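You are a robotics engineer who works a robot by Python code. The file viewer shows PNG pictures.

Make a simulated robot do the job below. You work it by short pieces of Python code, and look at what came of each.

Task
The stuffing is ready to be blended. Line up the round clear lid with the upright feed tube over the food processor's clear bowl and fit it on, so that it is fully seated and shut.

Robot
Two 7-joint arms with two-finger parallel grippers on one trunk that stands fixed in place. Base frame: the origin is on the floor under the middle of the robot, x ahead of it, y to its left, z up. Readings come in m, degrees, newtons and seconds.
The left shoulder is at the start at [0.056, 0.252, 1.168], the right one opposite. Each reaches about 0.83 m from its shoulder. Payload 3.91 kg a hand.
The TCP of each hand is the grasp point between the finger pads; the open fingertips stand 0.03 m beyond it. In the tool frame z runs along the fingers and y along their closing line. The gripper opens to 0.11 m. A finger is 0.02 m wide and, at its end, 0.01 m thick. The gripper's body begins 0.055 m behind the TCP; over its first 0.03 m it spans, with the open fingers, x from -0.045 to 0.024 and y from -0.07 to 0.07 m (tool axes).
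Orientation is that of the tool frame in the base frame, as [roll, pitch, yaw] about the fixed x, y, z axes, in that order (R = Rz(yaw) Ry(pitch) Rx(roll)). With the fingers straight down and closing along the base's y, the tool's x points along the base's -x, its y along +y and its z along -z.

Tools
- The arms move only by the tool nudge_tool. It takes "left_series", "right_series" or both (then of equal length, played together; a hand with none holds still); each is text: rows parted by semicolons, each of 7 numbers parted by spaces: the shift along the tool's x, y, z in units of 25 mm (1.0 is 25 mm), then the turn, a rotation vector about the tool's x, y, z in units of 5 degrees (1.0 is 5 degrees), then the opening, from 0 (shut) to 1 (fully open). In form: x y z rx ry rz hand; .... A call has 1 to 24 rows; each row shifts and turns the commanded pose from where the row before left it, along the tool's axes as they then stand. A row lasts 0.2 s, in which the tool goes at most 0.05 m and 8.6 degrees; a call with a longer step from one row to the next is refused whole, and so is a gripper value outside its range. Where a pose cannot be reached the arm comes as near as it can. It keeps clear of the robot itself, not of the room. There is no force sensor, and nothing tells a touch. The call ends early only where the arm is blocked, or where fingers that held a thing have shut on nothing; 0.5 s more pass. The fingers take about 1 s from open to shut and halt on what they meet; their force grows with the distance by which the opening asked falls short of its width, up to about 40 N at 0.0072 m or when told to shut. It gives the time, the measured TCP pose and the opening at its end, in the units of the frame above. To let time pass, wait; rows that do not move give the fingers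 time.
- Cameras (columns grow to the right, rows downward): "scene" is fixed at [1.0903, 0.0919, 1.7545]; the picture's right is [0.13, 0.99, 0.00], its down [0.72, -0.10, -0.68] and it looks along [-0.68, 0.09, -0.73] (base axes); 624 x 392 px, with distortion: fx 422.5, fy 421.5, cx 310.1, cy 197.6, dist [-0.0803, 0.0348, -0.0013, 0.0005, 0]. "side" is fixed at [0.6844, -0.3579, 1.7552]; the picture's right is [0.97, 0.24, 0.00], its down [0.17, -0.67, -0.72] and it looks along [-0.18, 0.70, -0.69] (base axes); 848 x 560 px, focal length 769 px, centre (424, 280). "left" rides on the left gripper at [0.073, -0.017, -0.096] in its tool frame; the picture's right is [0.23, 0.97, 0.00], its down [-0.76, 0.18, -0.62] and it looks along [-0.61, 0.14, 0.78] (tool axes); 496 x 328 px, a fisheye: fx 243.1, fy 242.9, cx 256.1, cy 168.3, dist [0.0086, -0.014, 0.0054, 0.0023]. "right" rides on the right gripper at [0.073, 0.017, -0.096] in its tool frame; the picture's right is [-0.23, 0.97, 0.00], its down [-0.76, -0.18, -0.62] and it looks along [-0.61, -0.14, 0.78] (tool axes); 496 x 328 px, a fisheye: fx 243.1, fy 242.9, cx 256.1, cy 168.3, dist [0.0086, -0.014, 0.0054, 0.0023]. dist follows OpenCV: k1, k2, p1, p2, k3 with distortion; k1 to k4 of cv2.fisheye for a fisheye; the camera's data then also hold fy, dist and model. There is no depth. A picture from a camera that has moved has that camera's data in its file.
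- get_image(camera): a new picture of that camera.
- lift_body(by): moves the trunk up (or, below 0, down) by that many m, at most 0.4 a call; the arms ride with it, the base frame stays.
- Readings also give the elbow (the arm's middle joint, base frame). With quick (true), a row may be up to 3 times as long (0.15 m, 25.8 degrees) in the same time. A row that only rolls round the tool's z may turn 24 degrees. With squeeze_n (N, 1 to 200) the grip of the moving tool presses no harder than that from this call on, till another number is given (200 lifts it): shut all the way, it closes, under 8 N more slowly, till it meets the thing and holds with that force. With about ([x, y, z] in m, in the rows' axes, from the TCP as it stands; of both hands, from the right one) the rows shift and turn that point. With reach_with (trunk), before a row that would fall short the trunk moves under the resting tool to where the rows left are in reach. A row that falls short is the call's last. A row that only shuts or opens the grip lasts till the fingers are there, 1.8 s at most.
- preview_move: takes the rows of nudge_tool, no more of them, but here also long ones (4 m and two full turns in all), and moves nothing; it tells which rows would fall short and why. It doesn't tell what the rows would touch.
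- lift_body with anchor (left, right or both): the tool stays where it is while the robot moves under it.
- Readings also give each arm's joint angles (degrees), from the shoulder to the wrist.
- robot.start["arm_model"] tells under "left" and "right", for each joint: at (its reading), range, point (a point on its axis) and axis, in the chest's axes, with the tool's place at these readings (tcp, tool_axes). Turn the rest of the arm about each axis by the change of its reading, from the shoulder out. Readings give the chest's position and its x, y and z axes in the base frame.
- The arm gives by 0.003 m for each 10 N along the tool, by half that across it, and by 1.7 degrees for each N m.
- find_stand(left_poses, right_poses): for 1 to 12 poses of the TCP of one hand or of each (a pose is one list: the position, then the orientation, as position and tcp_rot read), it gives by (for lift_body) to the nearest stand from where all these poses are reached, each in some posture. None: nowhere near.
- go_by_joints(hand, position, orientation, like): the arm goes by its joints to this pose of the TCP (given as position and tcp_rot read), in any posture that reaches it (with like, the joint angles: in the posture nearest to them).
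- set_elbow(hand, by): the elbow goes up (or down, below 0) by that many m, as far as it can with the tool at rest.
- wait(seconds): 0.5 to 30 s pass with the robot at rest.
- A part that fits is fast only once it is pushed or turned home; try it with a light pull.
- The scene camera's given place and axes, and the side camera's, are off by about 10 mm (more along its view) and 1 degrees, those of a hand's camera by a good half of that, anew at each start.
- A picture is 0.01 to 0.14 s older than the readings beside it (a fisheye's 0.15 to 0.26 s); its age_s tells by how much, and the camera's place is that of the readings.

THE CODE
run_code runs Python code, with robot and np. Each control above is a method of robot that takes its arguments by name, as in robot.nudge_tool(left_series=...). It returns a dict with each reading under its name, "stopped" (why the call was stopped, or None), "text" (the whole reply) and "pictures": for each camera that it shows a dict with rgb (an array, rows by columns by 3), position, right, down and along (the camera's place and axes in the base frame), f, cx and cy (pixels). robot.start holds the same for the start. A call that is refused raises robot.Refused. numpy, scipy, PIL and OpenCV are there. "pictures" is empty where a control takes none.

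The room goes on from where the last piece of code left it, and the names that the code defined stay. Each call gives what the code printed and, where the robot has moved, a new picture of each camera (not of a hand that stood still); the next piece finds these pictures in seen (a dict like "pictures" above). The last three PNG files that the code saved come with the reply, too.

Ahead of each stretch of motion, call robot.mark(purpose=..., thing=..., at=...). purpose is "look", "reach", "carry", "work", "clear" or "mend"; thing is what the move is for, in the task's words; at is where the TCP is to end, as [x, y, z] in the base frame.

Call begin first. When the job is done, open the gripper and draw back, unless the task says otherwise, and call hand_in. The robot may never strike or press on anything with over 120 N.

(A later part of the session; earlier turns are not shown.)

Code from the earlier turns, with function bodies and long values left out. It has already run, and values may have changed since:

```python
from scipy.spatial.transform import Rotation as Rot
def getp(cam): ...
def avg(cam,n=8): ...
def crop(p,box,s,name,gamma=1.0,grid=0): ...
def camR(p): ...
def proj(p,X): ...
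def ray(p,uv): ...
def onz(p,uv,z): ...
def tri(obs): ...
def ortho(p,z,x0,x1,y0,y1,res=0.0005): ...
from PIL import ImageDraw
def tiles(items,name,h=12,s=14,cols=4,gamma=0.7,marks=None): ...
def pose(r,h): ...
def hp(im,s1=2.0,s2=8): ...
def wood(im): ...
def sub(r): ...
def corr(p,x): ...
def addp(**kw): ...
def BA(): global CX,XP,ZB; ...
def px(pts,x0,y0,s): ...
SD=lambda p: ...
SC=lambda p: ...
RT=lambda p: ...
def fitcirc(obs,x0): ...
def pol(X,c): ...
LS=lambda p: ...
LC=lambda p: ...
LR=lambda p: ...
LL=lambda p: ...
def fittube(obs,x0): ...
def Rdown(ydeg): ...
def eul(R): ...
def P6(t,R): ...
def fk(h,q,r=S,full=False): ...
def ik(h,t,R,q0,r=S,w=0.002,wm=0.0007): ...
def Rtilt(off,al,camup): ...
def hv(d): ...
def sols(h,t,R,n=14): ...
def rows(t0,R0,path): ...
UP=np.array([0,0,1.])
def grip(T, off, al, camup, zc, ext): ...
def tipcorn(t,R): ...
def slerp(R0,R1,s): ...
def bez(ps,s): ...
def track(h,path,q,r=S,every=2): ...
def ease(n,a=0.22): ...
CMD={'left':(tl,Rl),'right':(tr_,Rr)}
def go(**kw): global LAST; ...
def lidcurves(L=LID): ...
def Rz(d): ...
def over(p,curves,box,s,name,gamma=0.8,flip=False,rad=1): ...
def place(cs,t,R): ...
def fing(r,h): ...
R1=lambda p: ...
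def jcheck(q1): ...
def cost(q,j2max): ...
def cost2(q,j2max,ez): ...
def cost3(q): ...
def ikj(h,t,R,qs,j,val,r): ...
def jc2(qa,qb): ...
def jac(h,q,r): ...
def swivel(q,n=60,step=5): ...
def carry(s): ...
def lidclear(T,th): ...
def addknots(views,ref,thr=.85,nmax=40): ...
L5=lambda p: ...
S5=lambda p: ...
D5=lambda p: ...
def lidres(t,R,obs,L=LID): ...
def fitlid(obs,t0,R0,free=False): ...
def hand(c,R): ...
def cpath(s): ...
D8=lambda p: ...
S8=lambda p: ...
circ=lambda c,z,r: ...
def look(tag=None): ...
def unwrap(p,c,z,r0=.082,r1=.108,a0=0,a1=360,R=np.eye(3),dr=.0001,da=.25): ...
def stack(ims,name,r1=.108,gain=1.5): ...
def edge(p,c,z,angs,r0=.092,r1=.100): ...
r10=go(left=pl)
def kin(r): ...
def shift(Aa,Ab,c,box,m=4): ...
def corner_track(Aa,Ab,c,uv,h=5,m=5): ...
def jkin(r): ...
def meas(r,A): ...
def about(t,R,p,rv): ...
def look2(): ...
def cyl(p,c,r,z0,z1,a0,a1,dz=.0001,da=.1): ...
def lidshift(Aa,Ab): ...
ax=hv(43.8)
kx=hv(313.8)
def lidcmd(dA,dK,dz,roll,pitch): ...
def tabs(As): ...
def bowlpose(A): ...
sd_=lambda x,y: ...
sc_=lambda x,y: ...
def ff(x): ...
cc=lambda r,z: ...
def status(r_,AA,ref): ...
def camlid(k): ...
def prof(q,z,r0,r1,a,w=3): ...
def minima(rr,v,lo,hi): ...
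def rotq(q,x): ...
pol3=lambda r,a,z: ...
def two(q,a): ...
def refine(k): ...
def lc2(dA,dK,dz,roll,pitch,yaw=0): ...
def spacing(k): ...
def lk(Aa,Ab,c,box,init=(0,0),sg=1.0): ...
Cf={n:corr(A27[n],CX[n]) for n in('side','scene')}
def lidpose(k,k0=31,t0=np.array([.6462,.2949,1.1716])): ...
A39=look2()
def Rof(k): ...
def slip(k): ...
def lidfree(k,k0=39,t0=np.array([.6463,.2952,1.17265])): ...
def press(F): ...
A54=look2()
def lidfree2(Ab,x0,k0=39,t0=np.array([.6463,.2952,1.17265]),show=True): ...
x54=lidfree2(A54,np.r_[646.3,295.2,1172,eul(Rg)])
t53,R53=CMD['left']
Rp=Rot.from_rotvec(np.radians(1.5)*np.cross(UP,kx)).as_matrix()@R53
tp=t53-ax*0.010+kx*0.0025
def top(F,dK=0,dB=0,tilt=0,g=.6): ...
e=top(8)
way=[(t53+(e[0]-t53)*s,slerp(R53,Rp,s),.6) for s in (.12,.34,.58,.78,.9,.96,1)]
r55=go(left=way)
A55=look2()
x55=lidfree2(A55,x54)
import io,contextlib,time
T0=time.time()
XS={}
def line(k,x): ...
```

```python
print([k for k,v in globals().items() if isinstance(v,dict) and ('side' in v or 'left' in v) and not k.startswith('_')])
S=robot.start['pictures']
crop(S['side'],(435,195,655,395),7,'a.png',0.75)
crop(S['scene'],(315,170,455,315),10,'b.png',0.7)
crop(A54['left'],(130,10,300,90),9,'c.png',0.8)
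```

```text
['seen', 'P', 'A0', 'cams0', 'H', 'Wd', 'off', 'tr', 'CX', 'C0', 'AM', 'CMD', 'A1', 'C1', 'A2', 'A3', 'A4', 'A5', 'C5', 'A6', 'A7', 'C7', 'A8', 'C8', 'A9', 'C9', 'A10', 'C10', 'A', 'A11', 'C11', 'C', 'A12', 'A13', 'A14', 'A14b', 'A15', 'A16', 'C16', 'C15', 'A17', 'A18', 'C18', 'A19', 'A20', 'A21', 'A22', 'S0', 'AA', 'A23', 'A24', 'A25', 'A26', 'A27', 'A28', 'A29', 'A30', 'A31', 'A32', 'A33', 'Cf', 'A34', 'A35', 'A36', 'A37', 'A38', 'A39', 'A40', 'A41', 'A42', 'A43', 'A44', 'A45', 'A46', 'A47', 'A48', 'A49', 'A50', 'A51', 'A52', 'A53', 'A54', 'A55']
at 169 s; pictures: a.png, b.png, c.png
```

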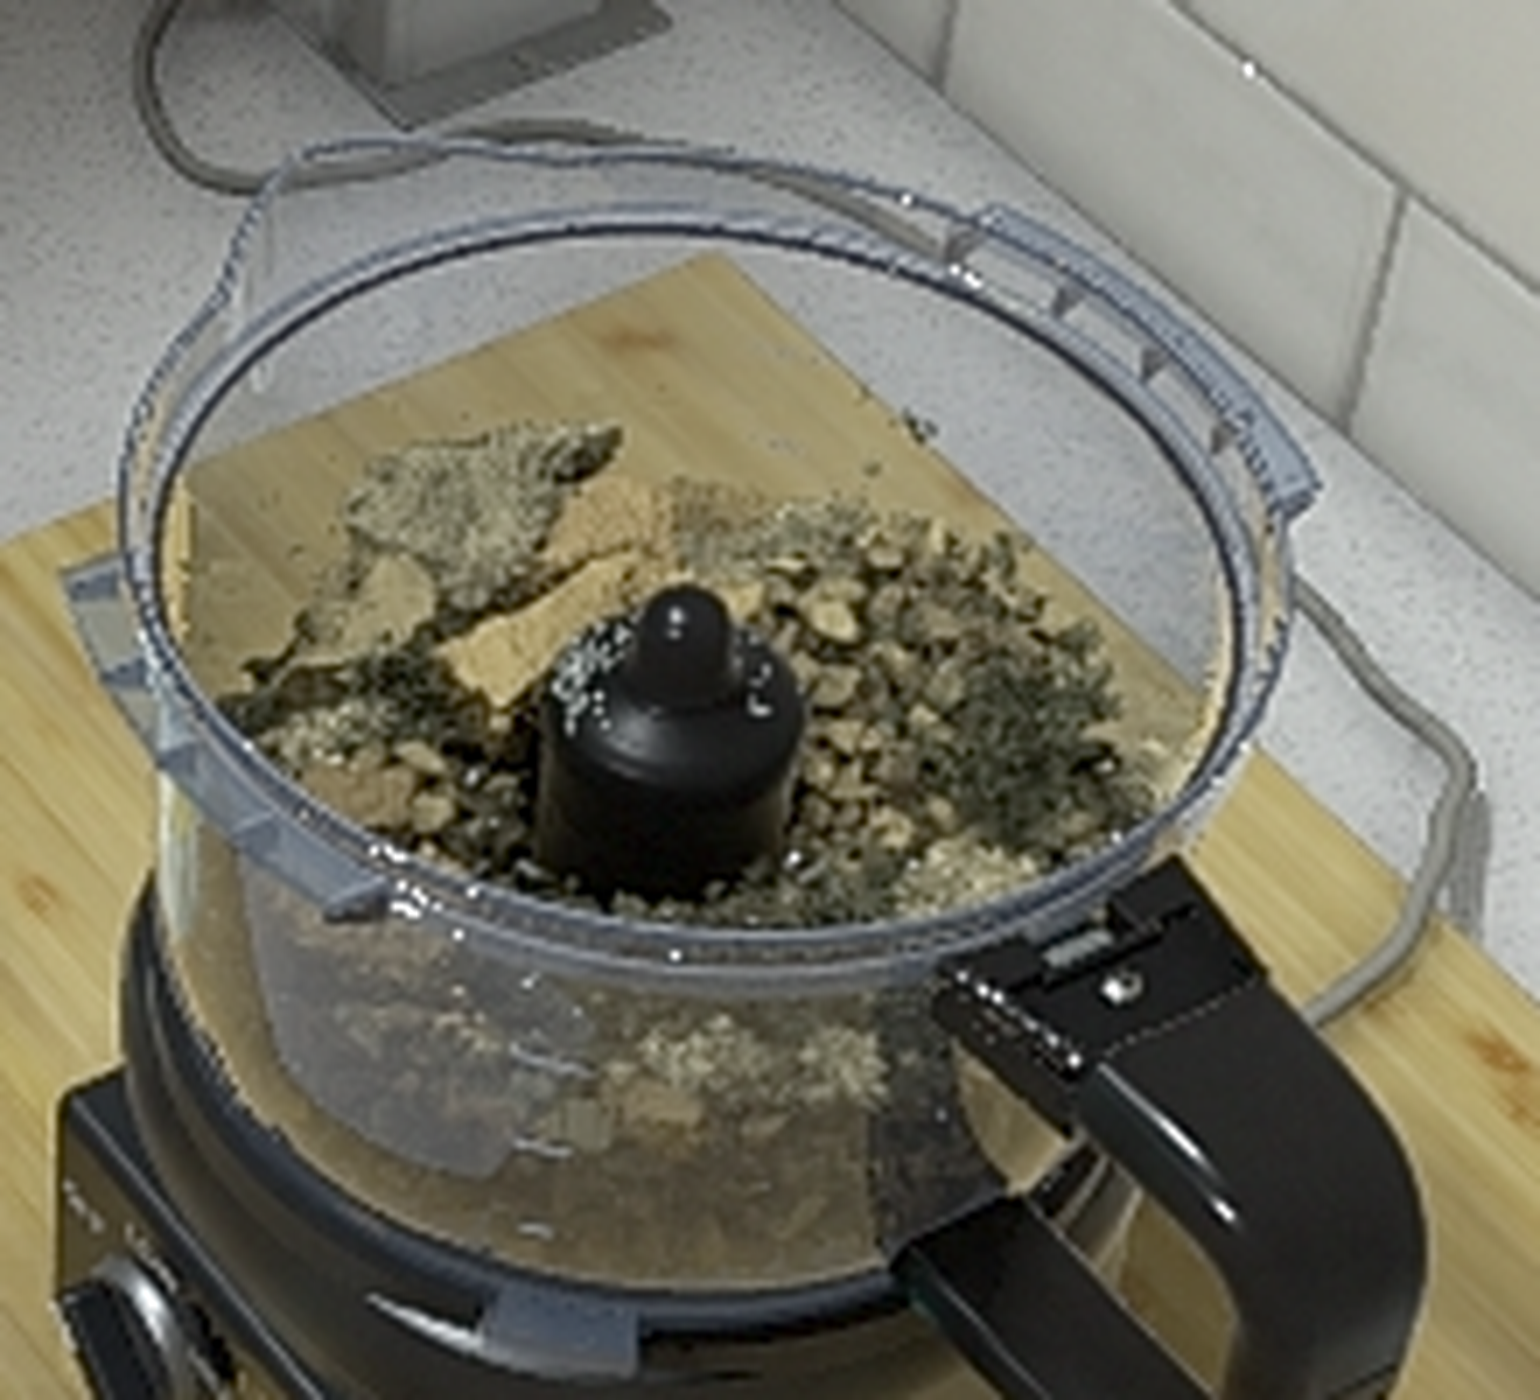

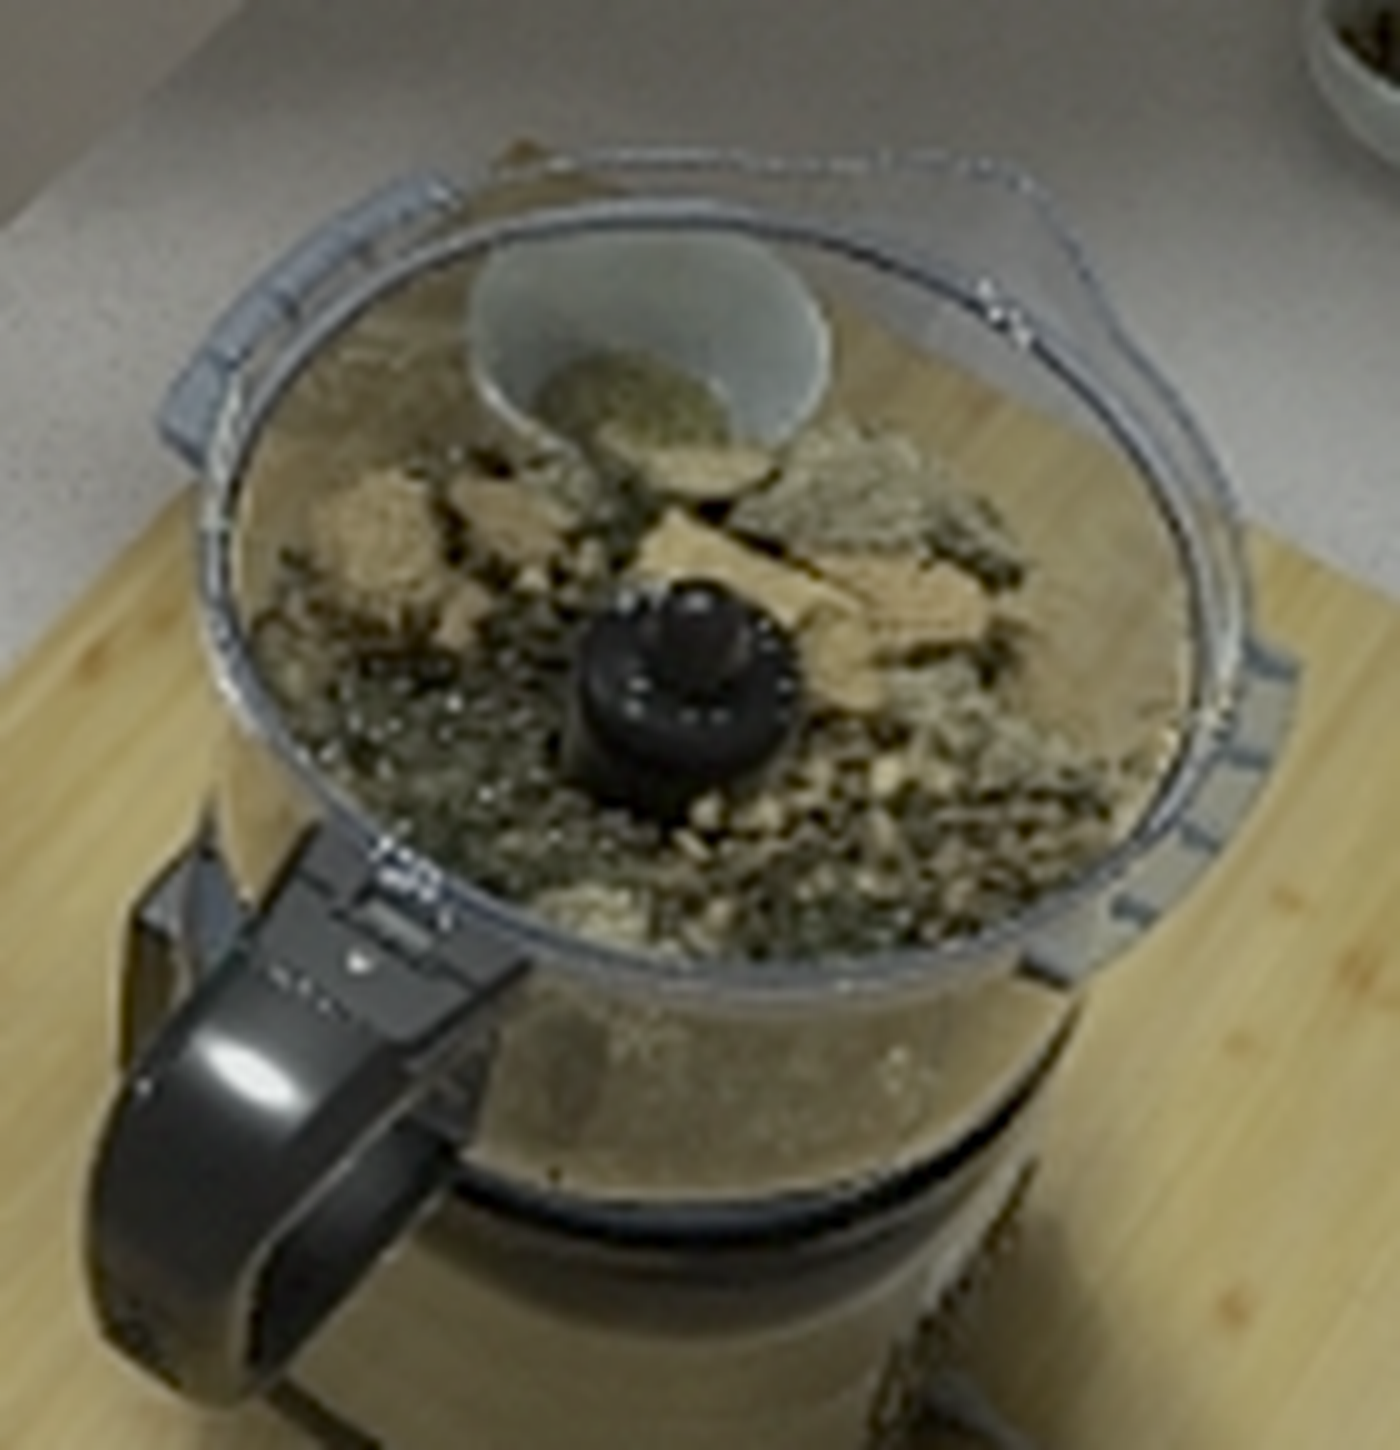

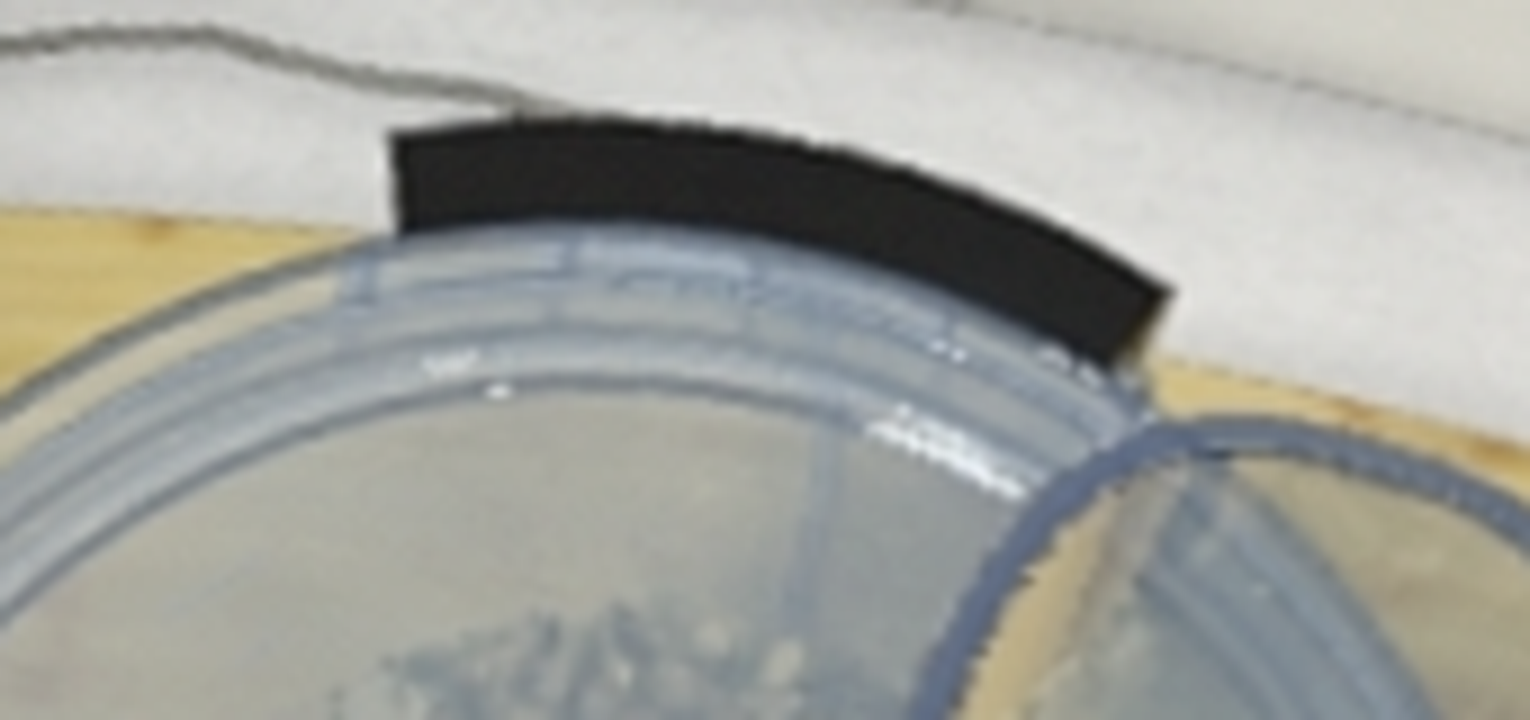

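```python
def ov(A,x,c,box,s,name,pts):
    im=crop(A[c],box,s,None,.75); d=ImageDraw.Draw(im); R=Rot.from_euler('xyz',x[3:],degrees=True)
    for p,col in pts:
        uv=proj(Cf[c],(x[:3]+R.apply(p))/1000)[0]; X,Y=(uv[0]+.5-box[0])*s,(uv[1]+.5-box[1])*s
        d.ellipse([X-3,Y-3,X+3,Y+3],fill=col); d.text((X+4,Y-4),'%d,%d'%(p[0],p[1]),fill=col)
    im.save(name)
pts=[((k,b,70),(255,0,0)) for k in(20,30,40,50,60,70) for b in(-60,-50,-40,0,40,50,60)]
pts0=[((k,b,0),(255,255,0)) for k in(20,30,40,50,60,70) for b in(-70,-60,-50,-40,0,40,50,60)]
ov(A54,x54,'side',(435,185,645,355),7,'a.png',pts0)
ov(A55,x55,'scene',(320,165,460,285),10,'b.png',pts)
ov(A55,x55,'scene',(320,165,460,285),10,'c.png',pts0)
```

```text
at 169 s; pictures: a.png, b.png, c.png
```

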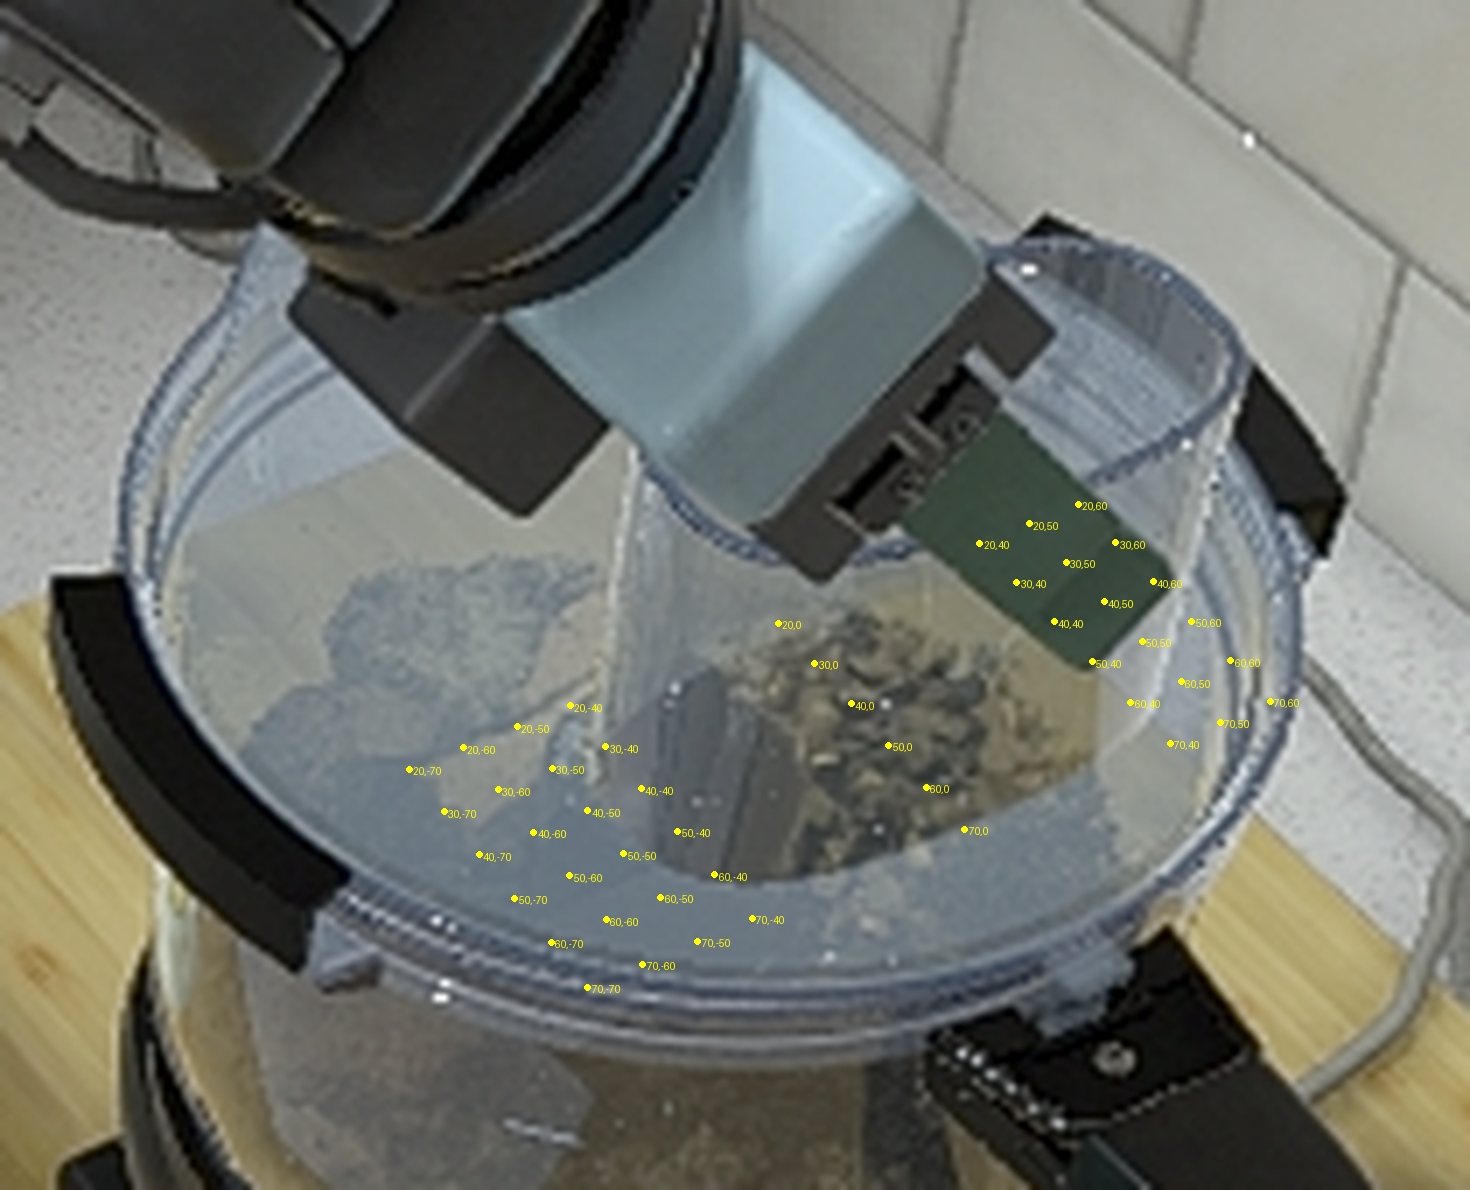

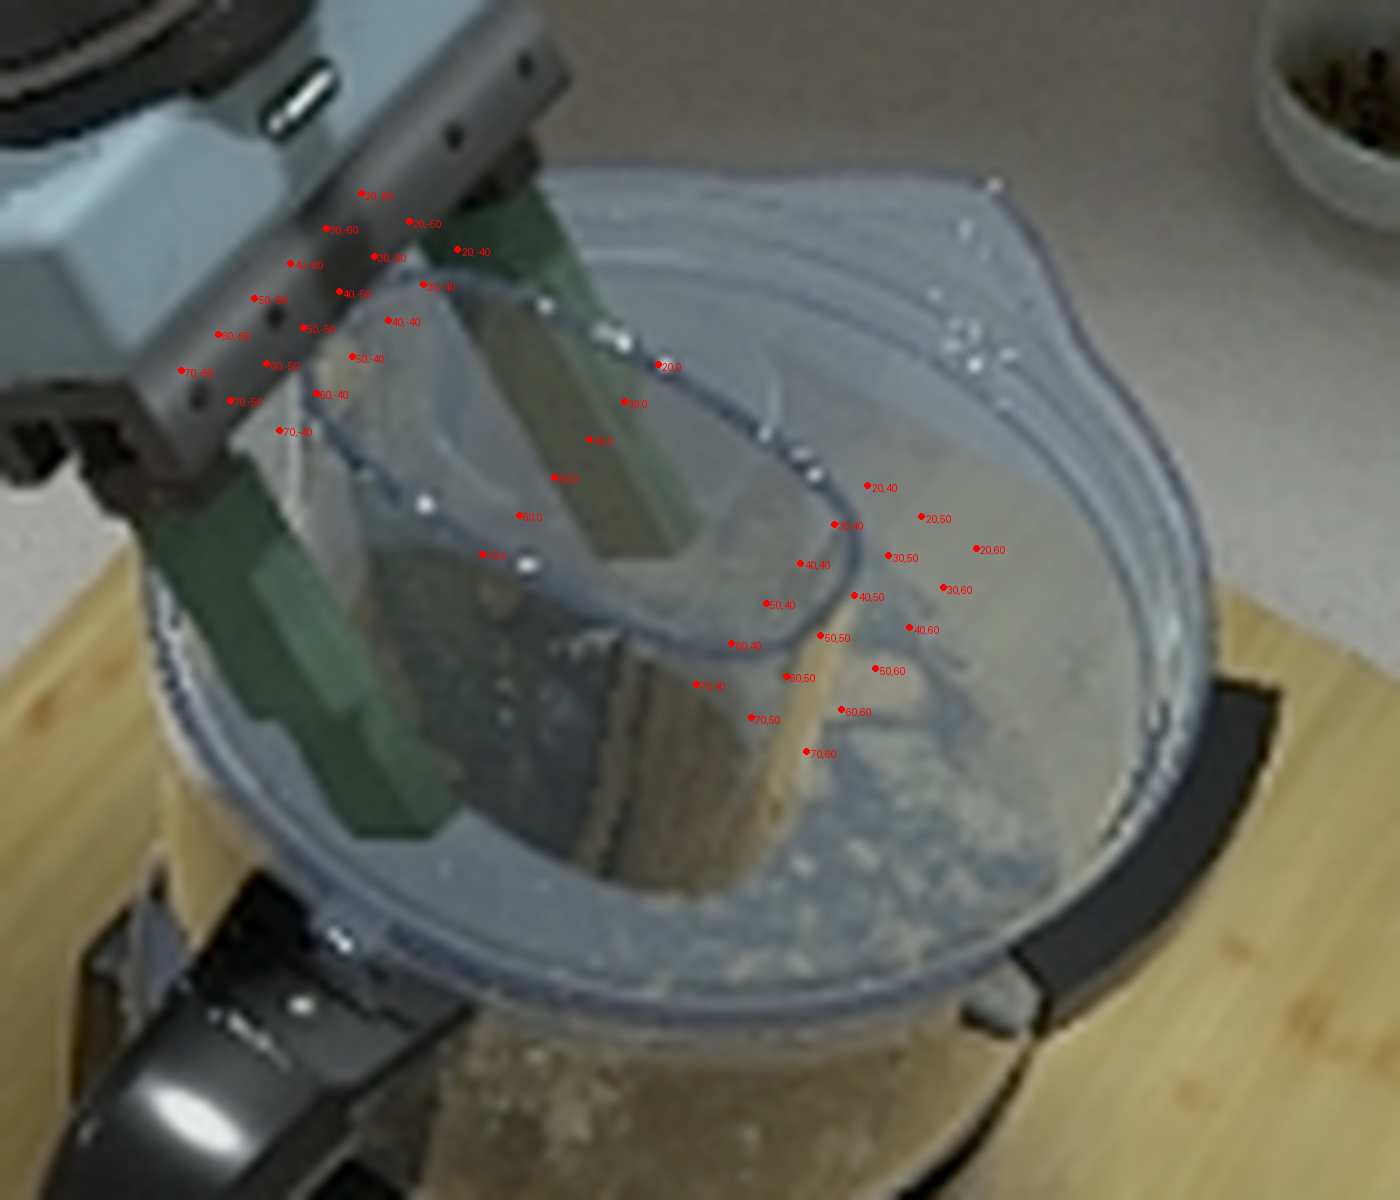

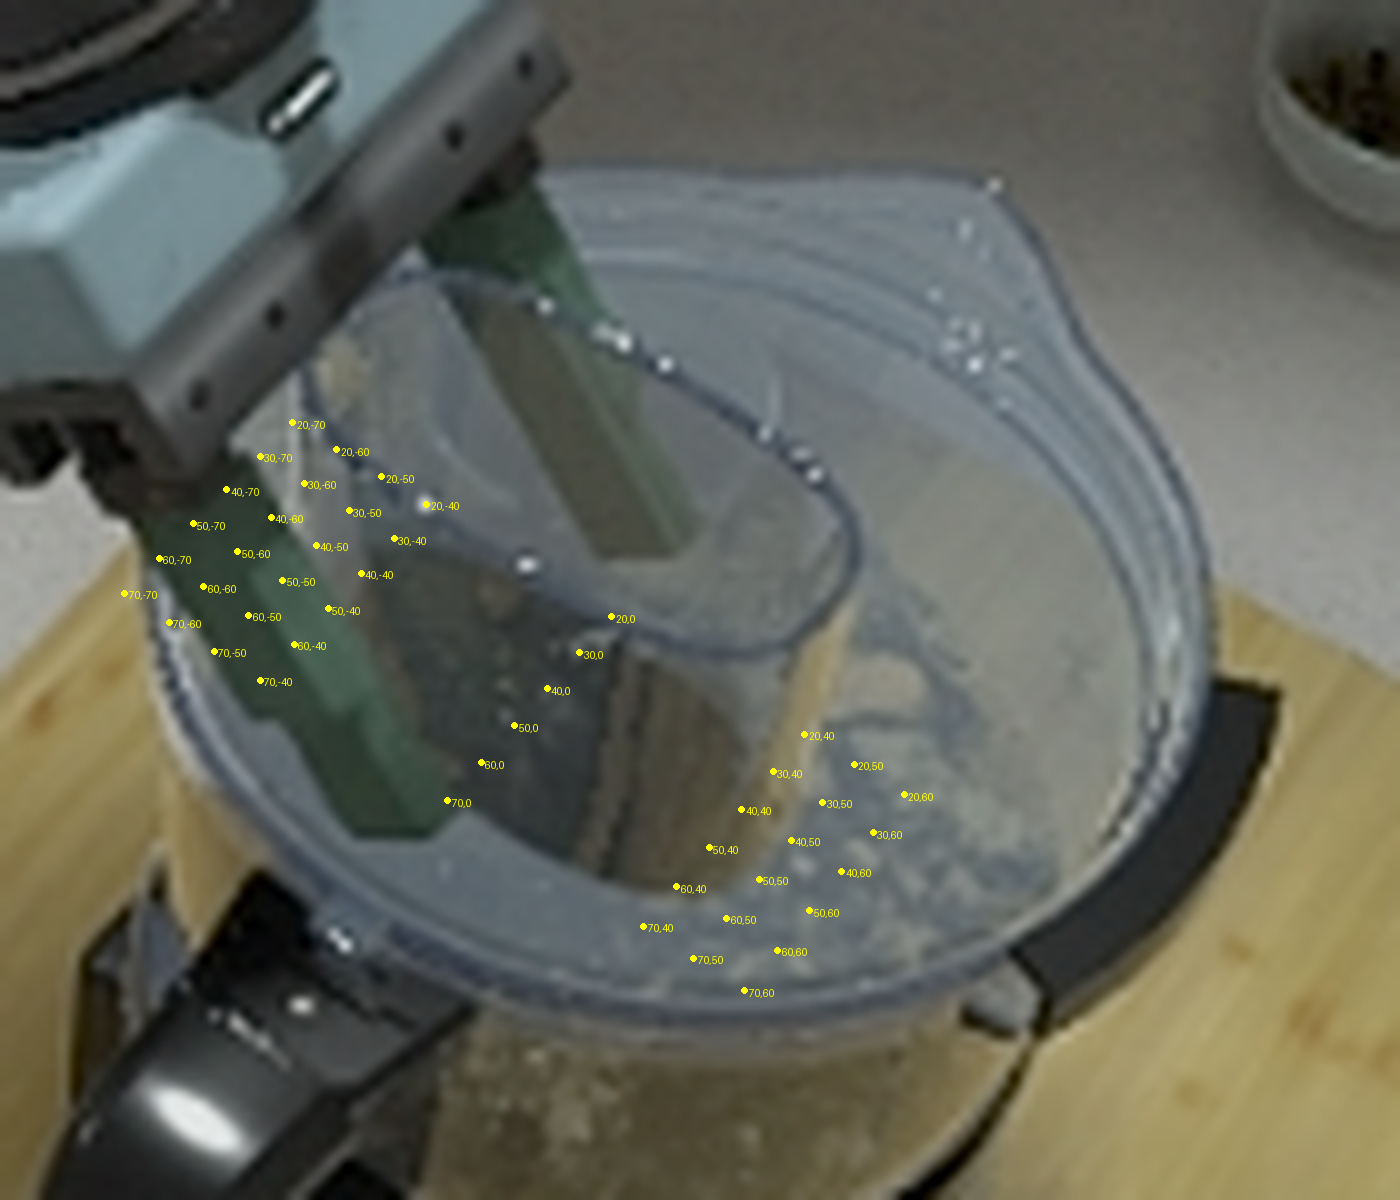

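```python
tipT=np.array([-.01,0,.03]); c0=np.array([.6463,.2952,0])
def kb(p): d=(p-c0)*1000; return np.round([d@kx,d@ax,d[2]],1)
print('tip cmd',kb(CMD['left'][0]+CMD['left'][1]@tipT),'read',kb(pose(r55,'left')[0]+pose(r55,'left')[1]@tipT))
Rq=Rot.from_rotvec(np.radians(1.0)*np.cross(UP,kx)).as_matrix()@Rp
def tip(K,B,z,F=0,g=0,R=None):
    R=Rq if R is None else R
    return (c0+(kx*K+ax*(B+.072*F)+UP*(z-.24*F))/1000-R@tipT,R,g)
K0,B0,z0=kb(CMD['left'][0]+CMD['left'][1]@tipT)
way=[tip(K0,B0-3,1176,g=.6),tip(K0,B0-18,1180,g=.6),tip(K0,B0-38,1182,g=.6),tip(K0-1,-66,1182,g=.58),tip(K0-5,-70,1182,g=.42),tip(K0-10,-70,1181,g=.22),tip(34,-69,1179,g=0),tip(33,-68,1176),tip(33,-67.5,1173),tip(33,-67.5,1172,5),tip(33,-67.5,1172,18),tip(33,-67.5,1172,30),tip(33,-67.5,1172,40)]
pv=robot.preview_move(left_series=rows(*CMD['left'],way))['text']; print(pv)
def rep(r):
    t,R=pose(r,'left'); t2,R2=fk('left',r['left_joint angles'],r10)
    print('tip cmd',kb(CMD['left'][0]+CMD['left'][1]@tipT),'read',kb(t+R@tipT),'joints',kb(t2+R2@tipT))
if 'every row' in pv:
    robot.mark(purpose='work',thing='round clear lid with the upright feed tube',at=[float(v) for v in way[-1][0]])
    r56=go(left=way); rep(r56)
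    A56=look2(); x56=lidfree2(A56,x54); line(56,x56)
```

```text
tip cmd [  47.2  -10.4 1171.1] read [  45.4   -9.5 1172.8]
every row is in reach
time: 174.1
left_position: [0.614, 0.216, 1.2026]
left_tcp_rot: [-178.5, -40.8, 43.2]
left_gripper_width: 0.0003
left_joint angles: [151.7, 21.7, -117.5, 82.7, -94.2, 90.3, 96.2]
left_elbow: [0.3142, 0.3516, 1.3531]
right_position: [0.5128, -0.1293, 1.192]
right_tcp_rot: [180.0, 55.2, -64.9]
right_gripper_width: 0.1084
right_joint angles: [109.7, 34.0, -58.4, 75.8, 132.2, -95.9, -60.3]
right_elbow: [0.3451, -0.4174, 1.1633]
left joints allow a turn about the tool's z of: [260.0, -70.0]
trunk travel left (down, up): [-0.429, 0.086]
chest position: [0.0359, -0.0005, 1.177]
chest axes: [[0.9168, 0.0002, -0.3993], [0.0, 1.0, 0.0005], [0.3993, -0.0004, 0.9168]]
left err mm [-0.8882 -1.9441 10.7694] deg [ 0.2125 -1.1708 -0.1122]
right err mm [-1.3588  1.1214  0.0521] deg [0.1812 0.0847 0.1   ]
tip cmd [  33.   -64.6 1162.4] read [  34.1  -66.1 1173.4] joints [  36.2  -64.7 1171.5]
z 1172.83 dB 0.07 dK 1.21 rpy [ -0.5    3.53 -46.74] rms 1.43 | down toward K 3.53 toward B 0.47
[ 5.67 -2.25 -0.17 -0.2  -0.4  -0.01  0.07  0.   -0.11 -0.01 -0.08  0.09 -0.12  0.09 -0.13  0.22 -0.2   0.08 -3.28  2.08 -0.2  -0.17  1.54 -0.19 -0.    0.01
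  0.  ]
56 C,A,B,K,S [ 0.2  1.  -0.6 -5.5  5.9] bottom dB -0.05 dK 0.34 yaw -46.7 | bowl dB -0.50 dK -0.10 yaw -0.56
at 174 s; pictures: scene, left, side, a.png, b.png, c.png
```

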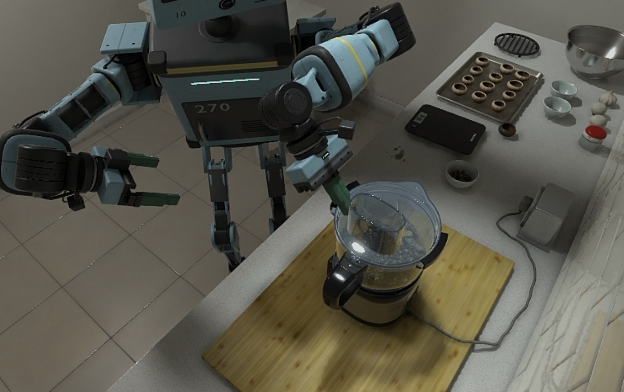

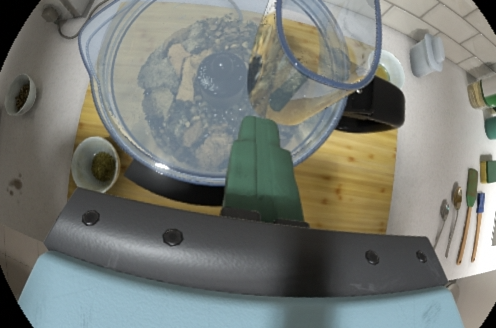

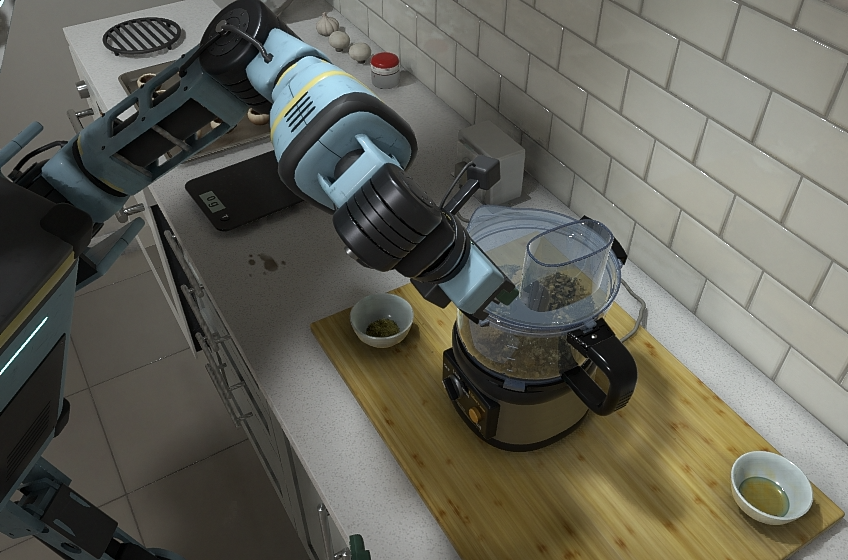

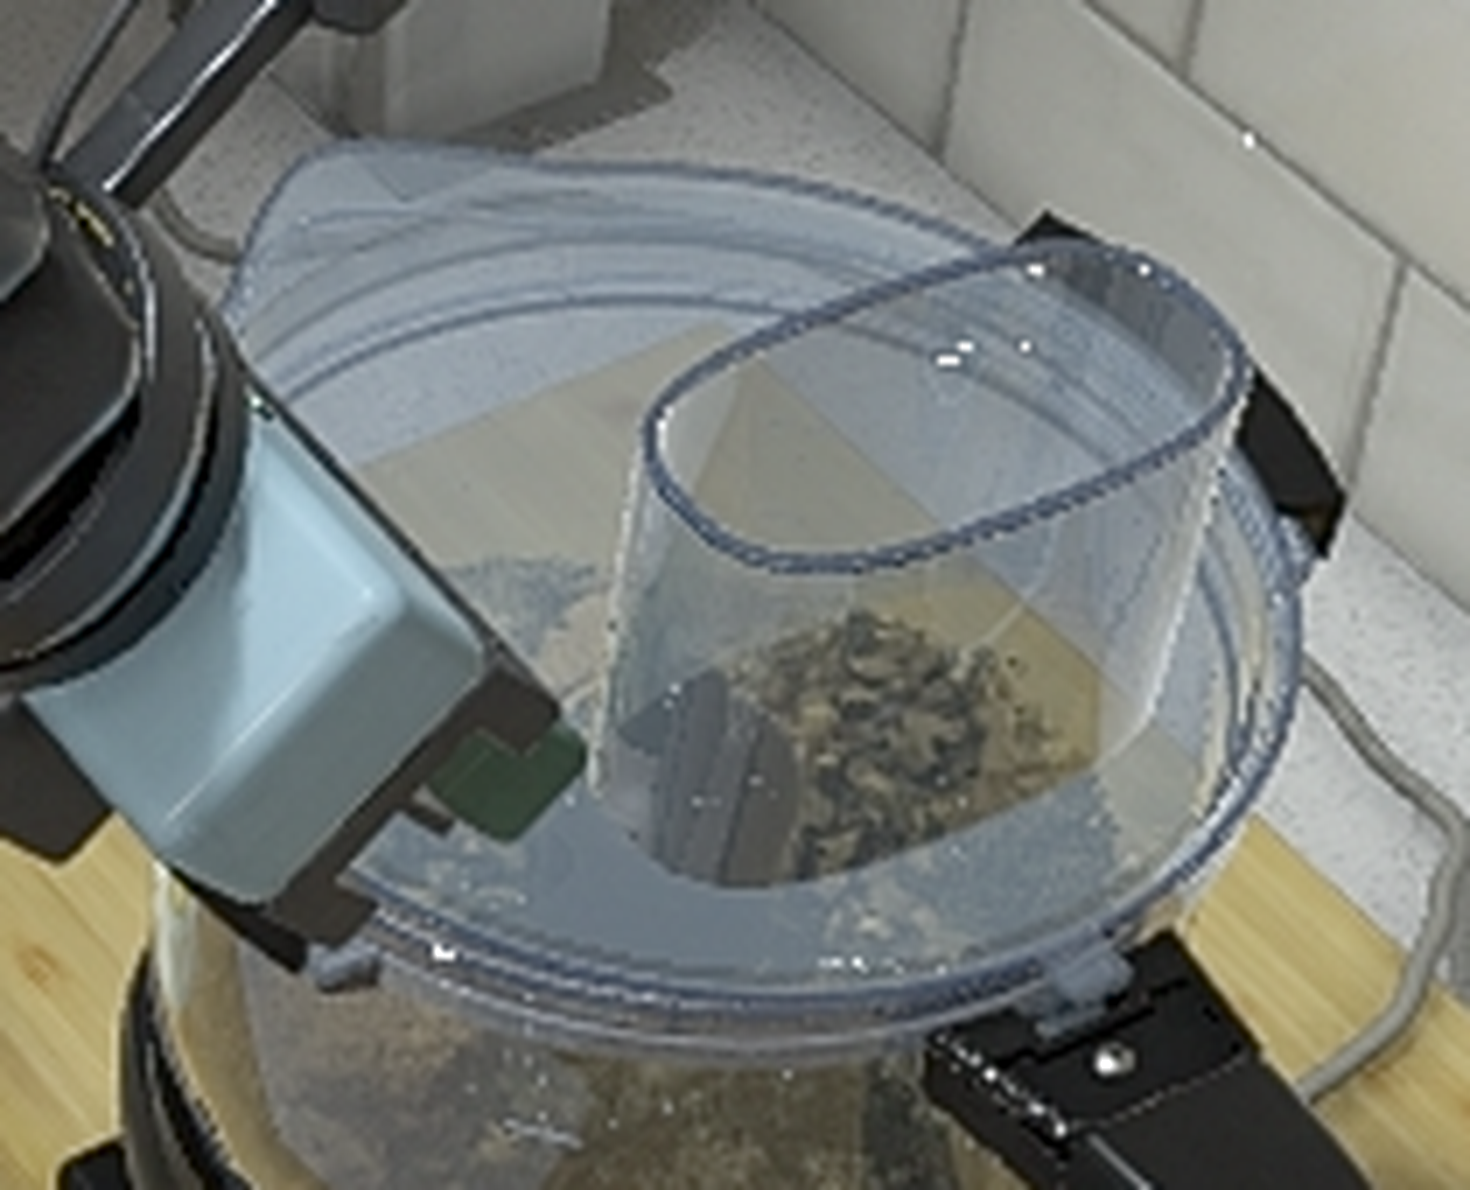

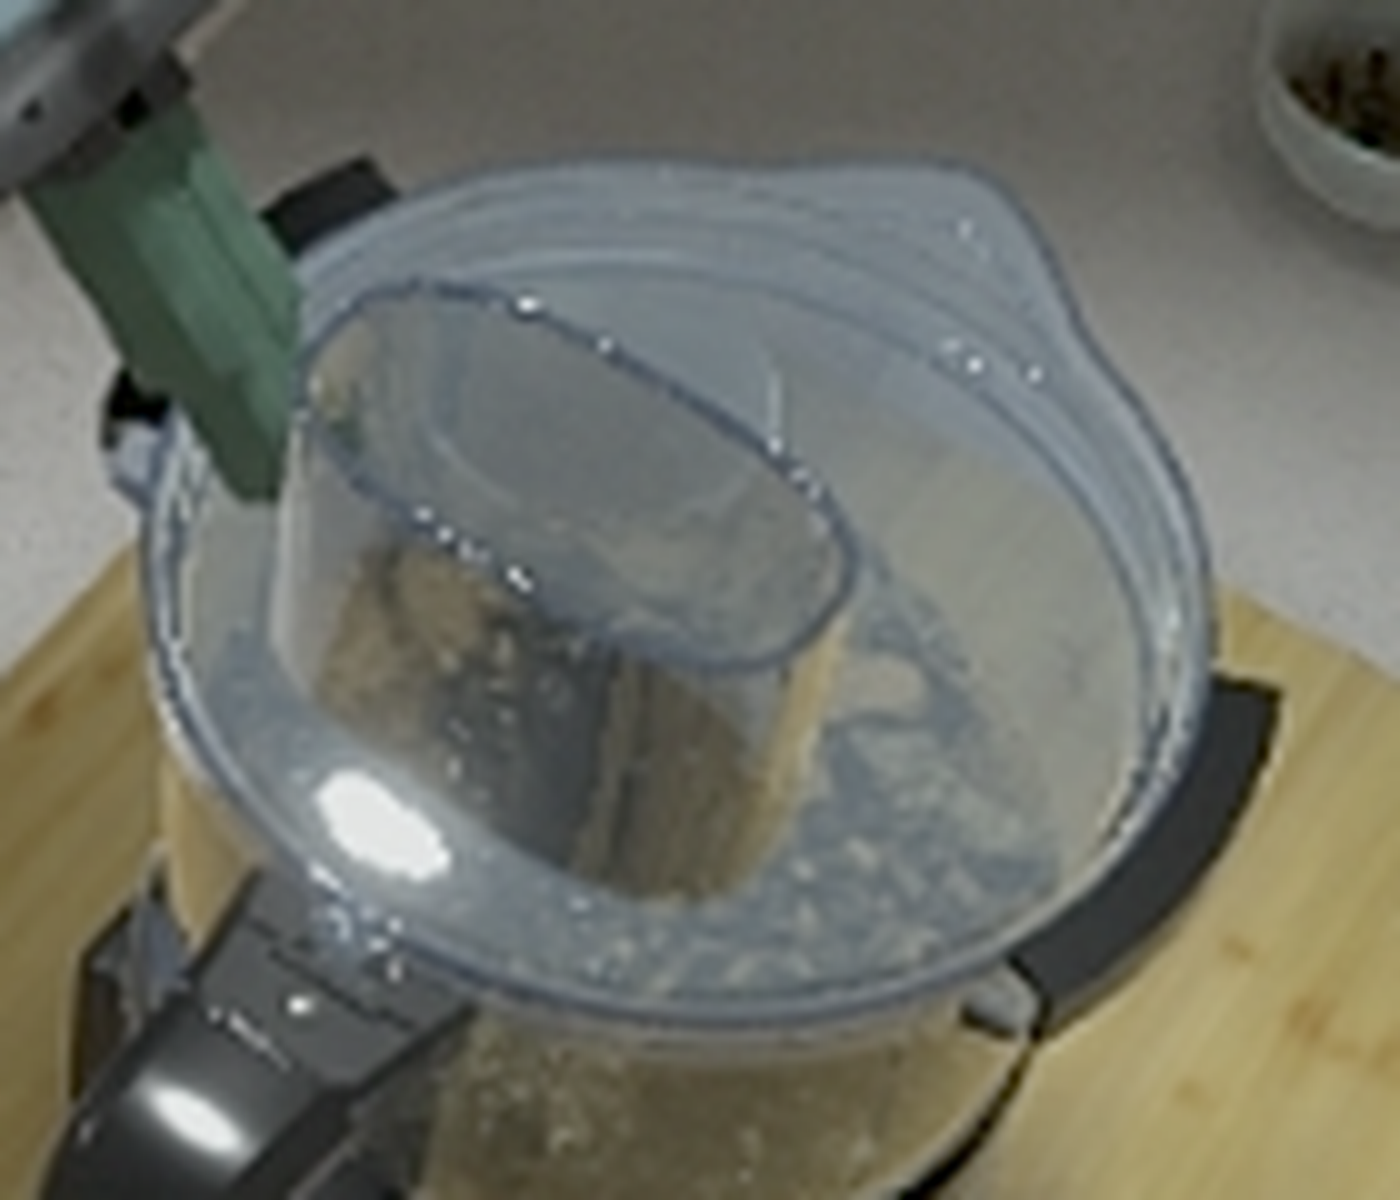

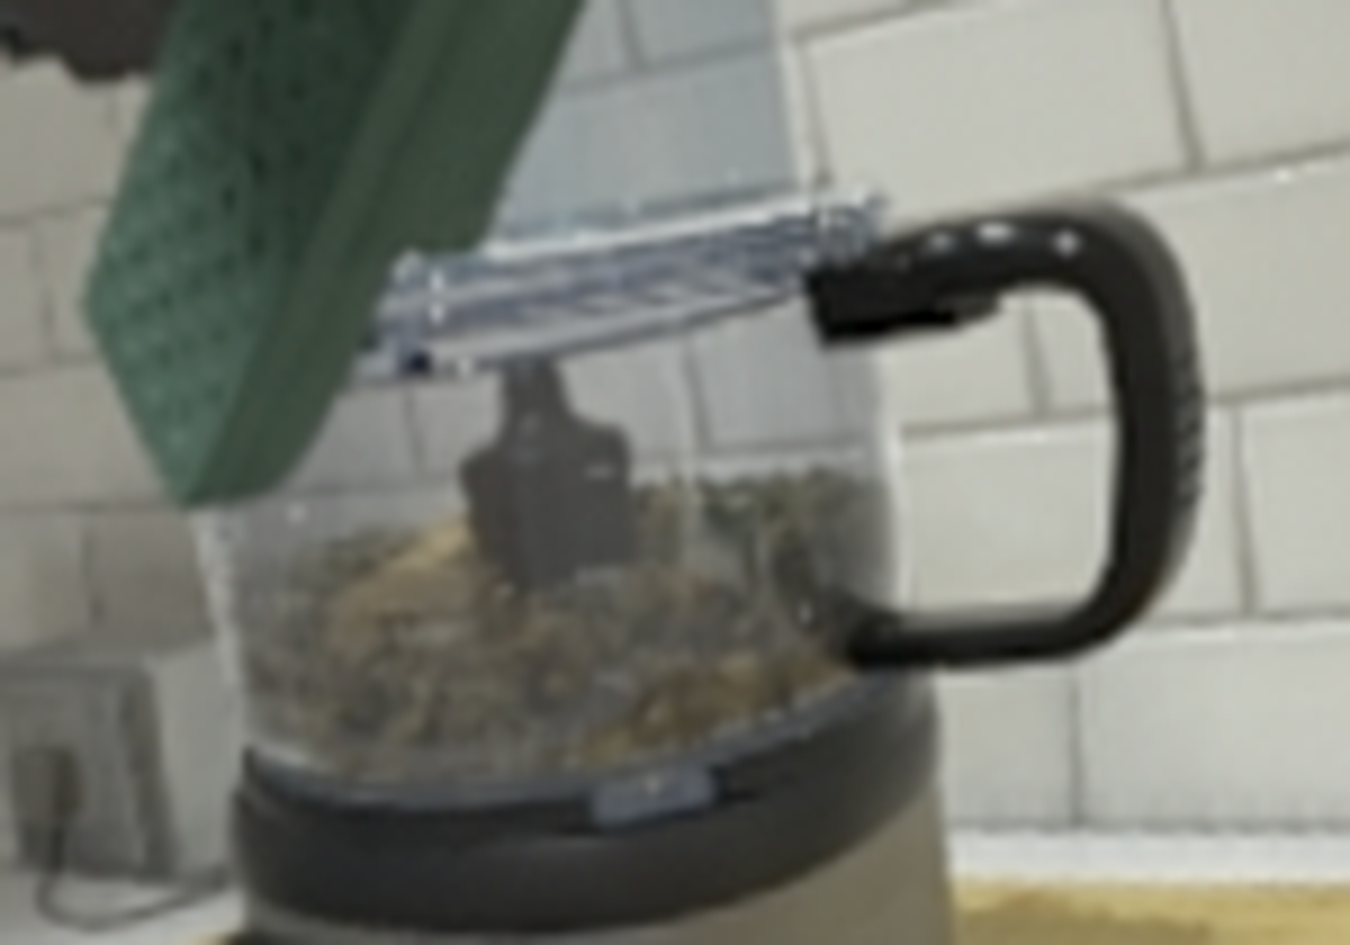

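```python
way=[tip(33,-67.5,1172,F) for F in (50,60,68,75,80,85,85,85,85,85)]
r57=go(left=way); rep(r57)
A57=look2(); x57=lidfree2(A57,x56); line(57,x57)
tabs([A39,A54,A56,A57])
```

```text
time: 176.2
left_position: [0.6138, 0.2159, 1.2021]
left_tcp_rot: [-178.9, -41.4, 43.5]
left_gripper_width: 0.0003
left_joint angles: [151.6, 21.8, -117.5, 83.1, -95.0, 90.0, 96.7]
left_elbow: [0.3153, 0.3501, 1.3543]
right_position: [0.5107, -0.1324, 1.1932]
right_tcp_rot: [-179.9, 55.1, -64.7]
right_gripper_width: 0.1084
right_joint angles: [109.7, 34.0, -58.4, 75.8, 132.2, -95.9, -60.3]
right_elbow: [0.3451, -0.4174, 1.1633]
left joints allow a turn about the tool's z of: [260.0, -70.0]
trunk travel left (down, up): [-0.429, 0.086]
chest position: [0.0353, -0.0011, 1.1745]
chest axes: [[0.9172, 0.0005, -0.3983], [0.0, 1.0, 0.0013], [0.3983, -0.0012, 0.9172]]
left err mm [-3.4267 -4.2867 21.0694] deg [ 0.4062 -1.8137 -0.0759]
right err mm [-3.4588 -1.9786  1.2521] deg [ 0.1149 -0.0094  0.218 ]
tip cmd [  33.   -61.4 1151.6] read [  34.2  -66.  1173. ] joints [  37.2  -63.6 1171. ]
z 1172.78 dB 0.27 dK 1.12 rpy [ -0.57   3.91 -46.68] rms 0.85 | down toward K 3.92 toward B 0.54
[ 3.28 -2.65 -0.19 -0.08 -0.45  0.01 -0.02 -0.05 -0.12  0.05 -0.05  0.   -0.15  0.06 -0.09  0.14  0.13  0.21 -0.07  0.01 -0.22 -0.09  1.09 -0.52 -0.    0.
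  0.  ]
57 C,A,B,K,S [ 0.1  1.1 -0.8 -6.2  6.4] bottom dB 0.13 dK 0.17 yaw -46.7 | bowl dB -0.54 dK 0.19 yaw -0.50
at 176 s; pictures: scene, side, a.png, b.png, c.png
```

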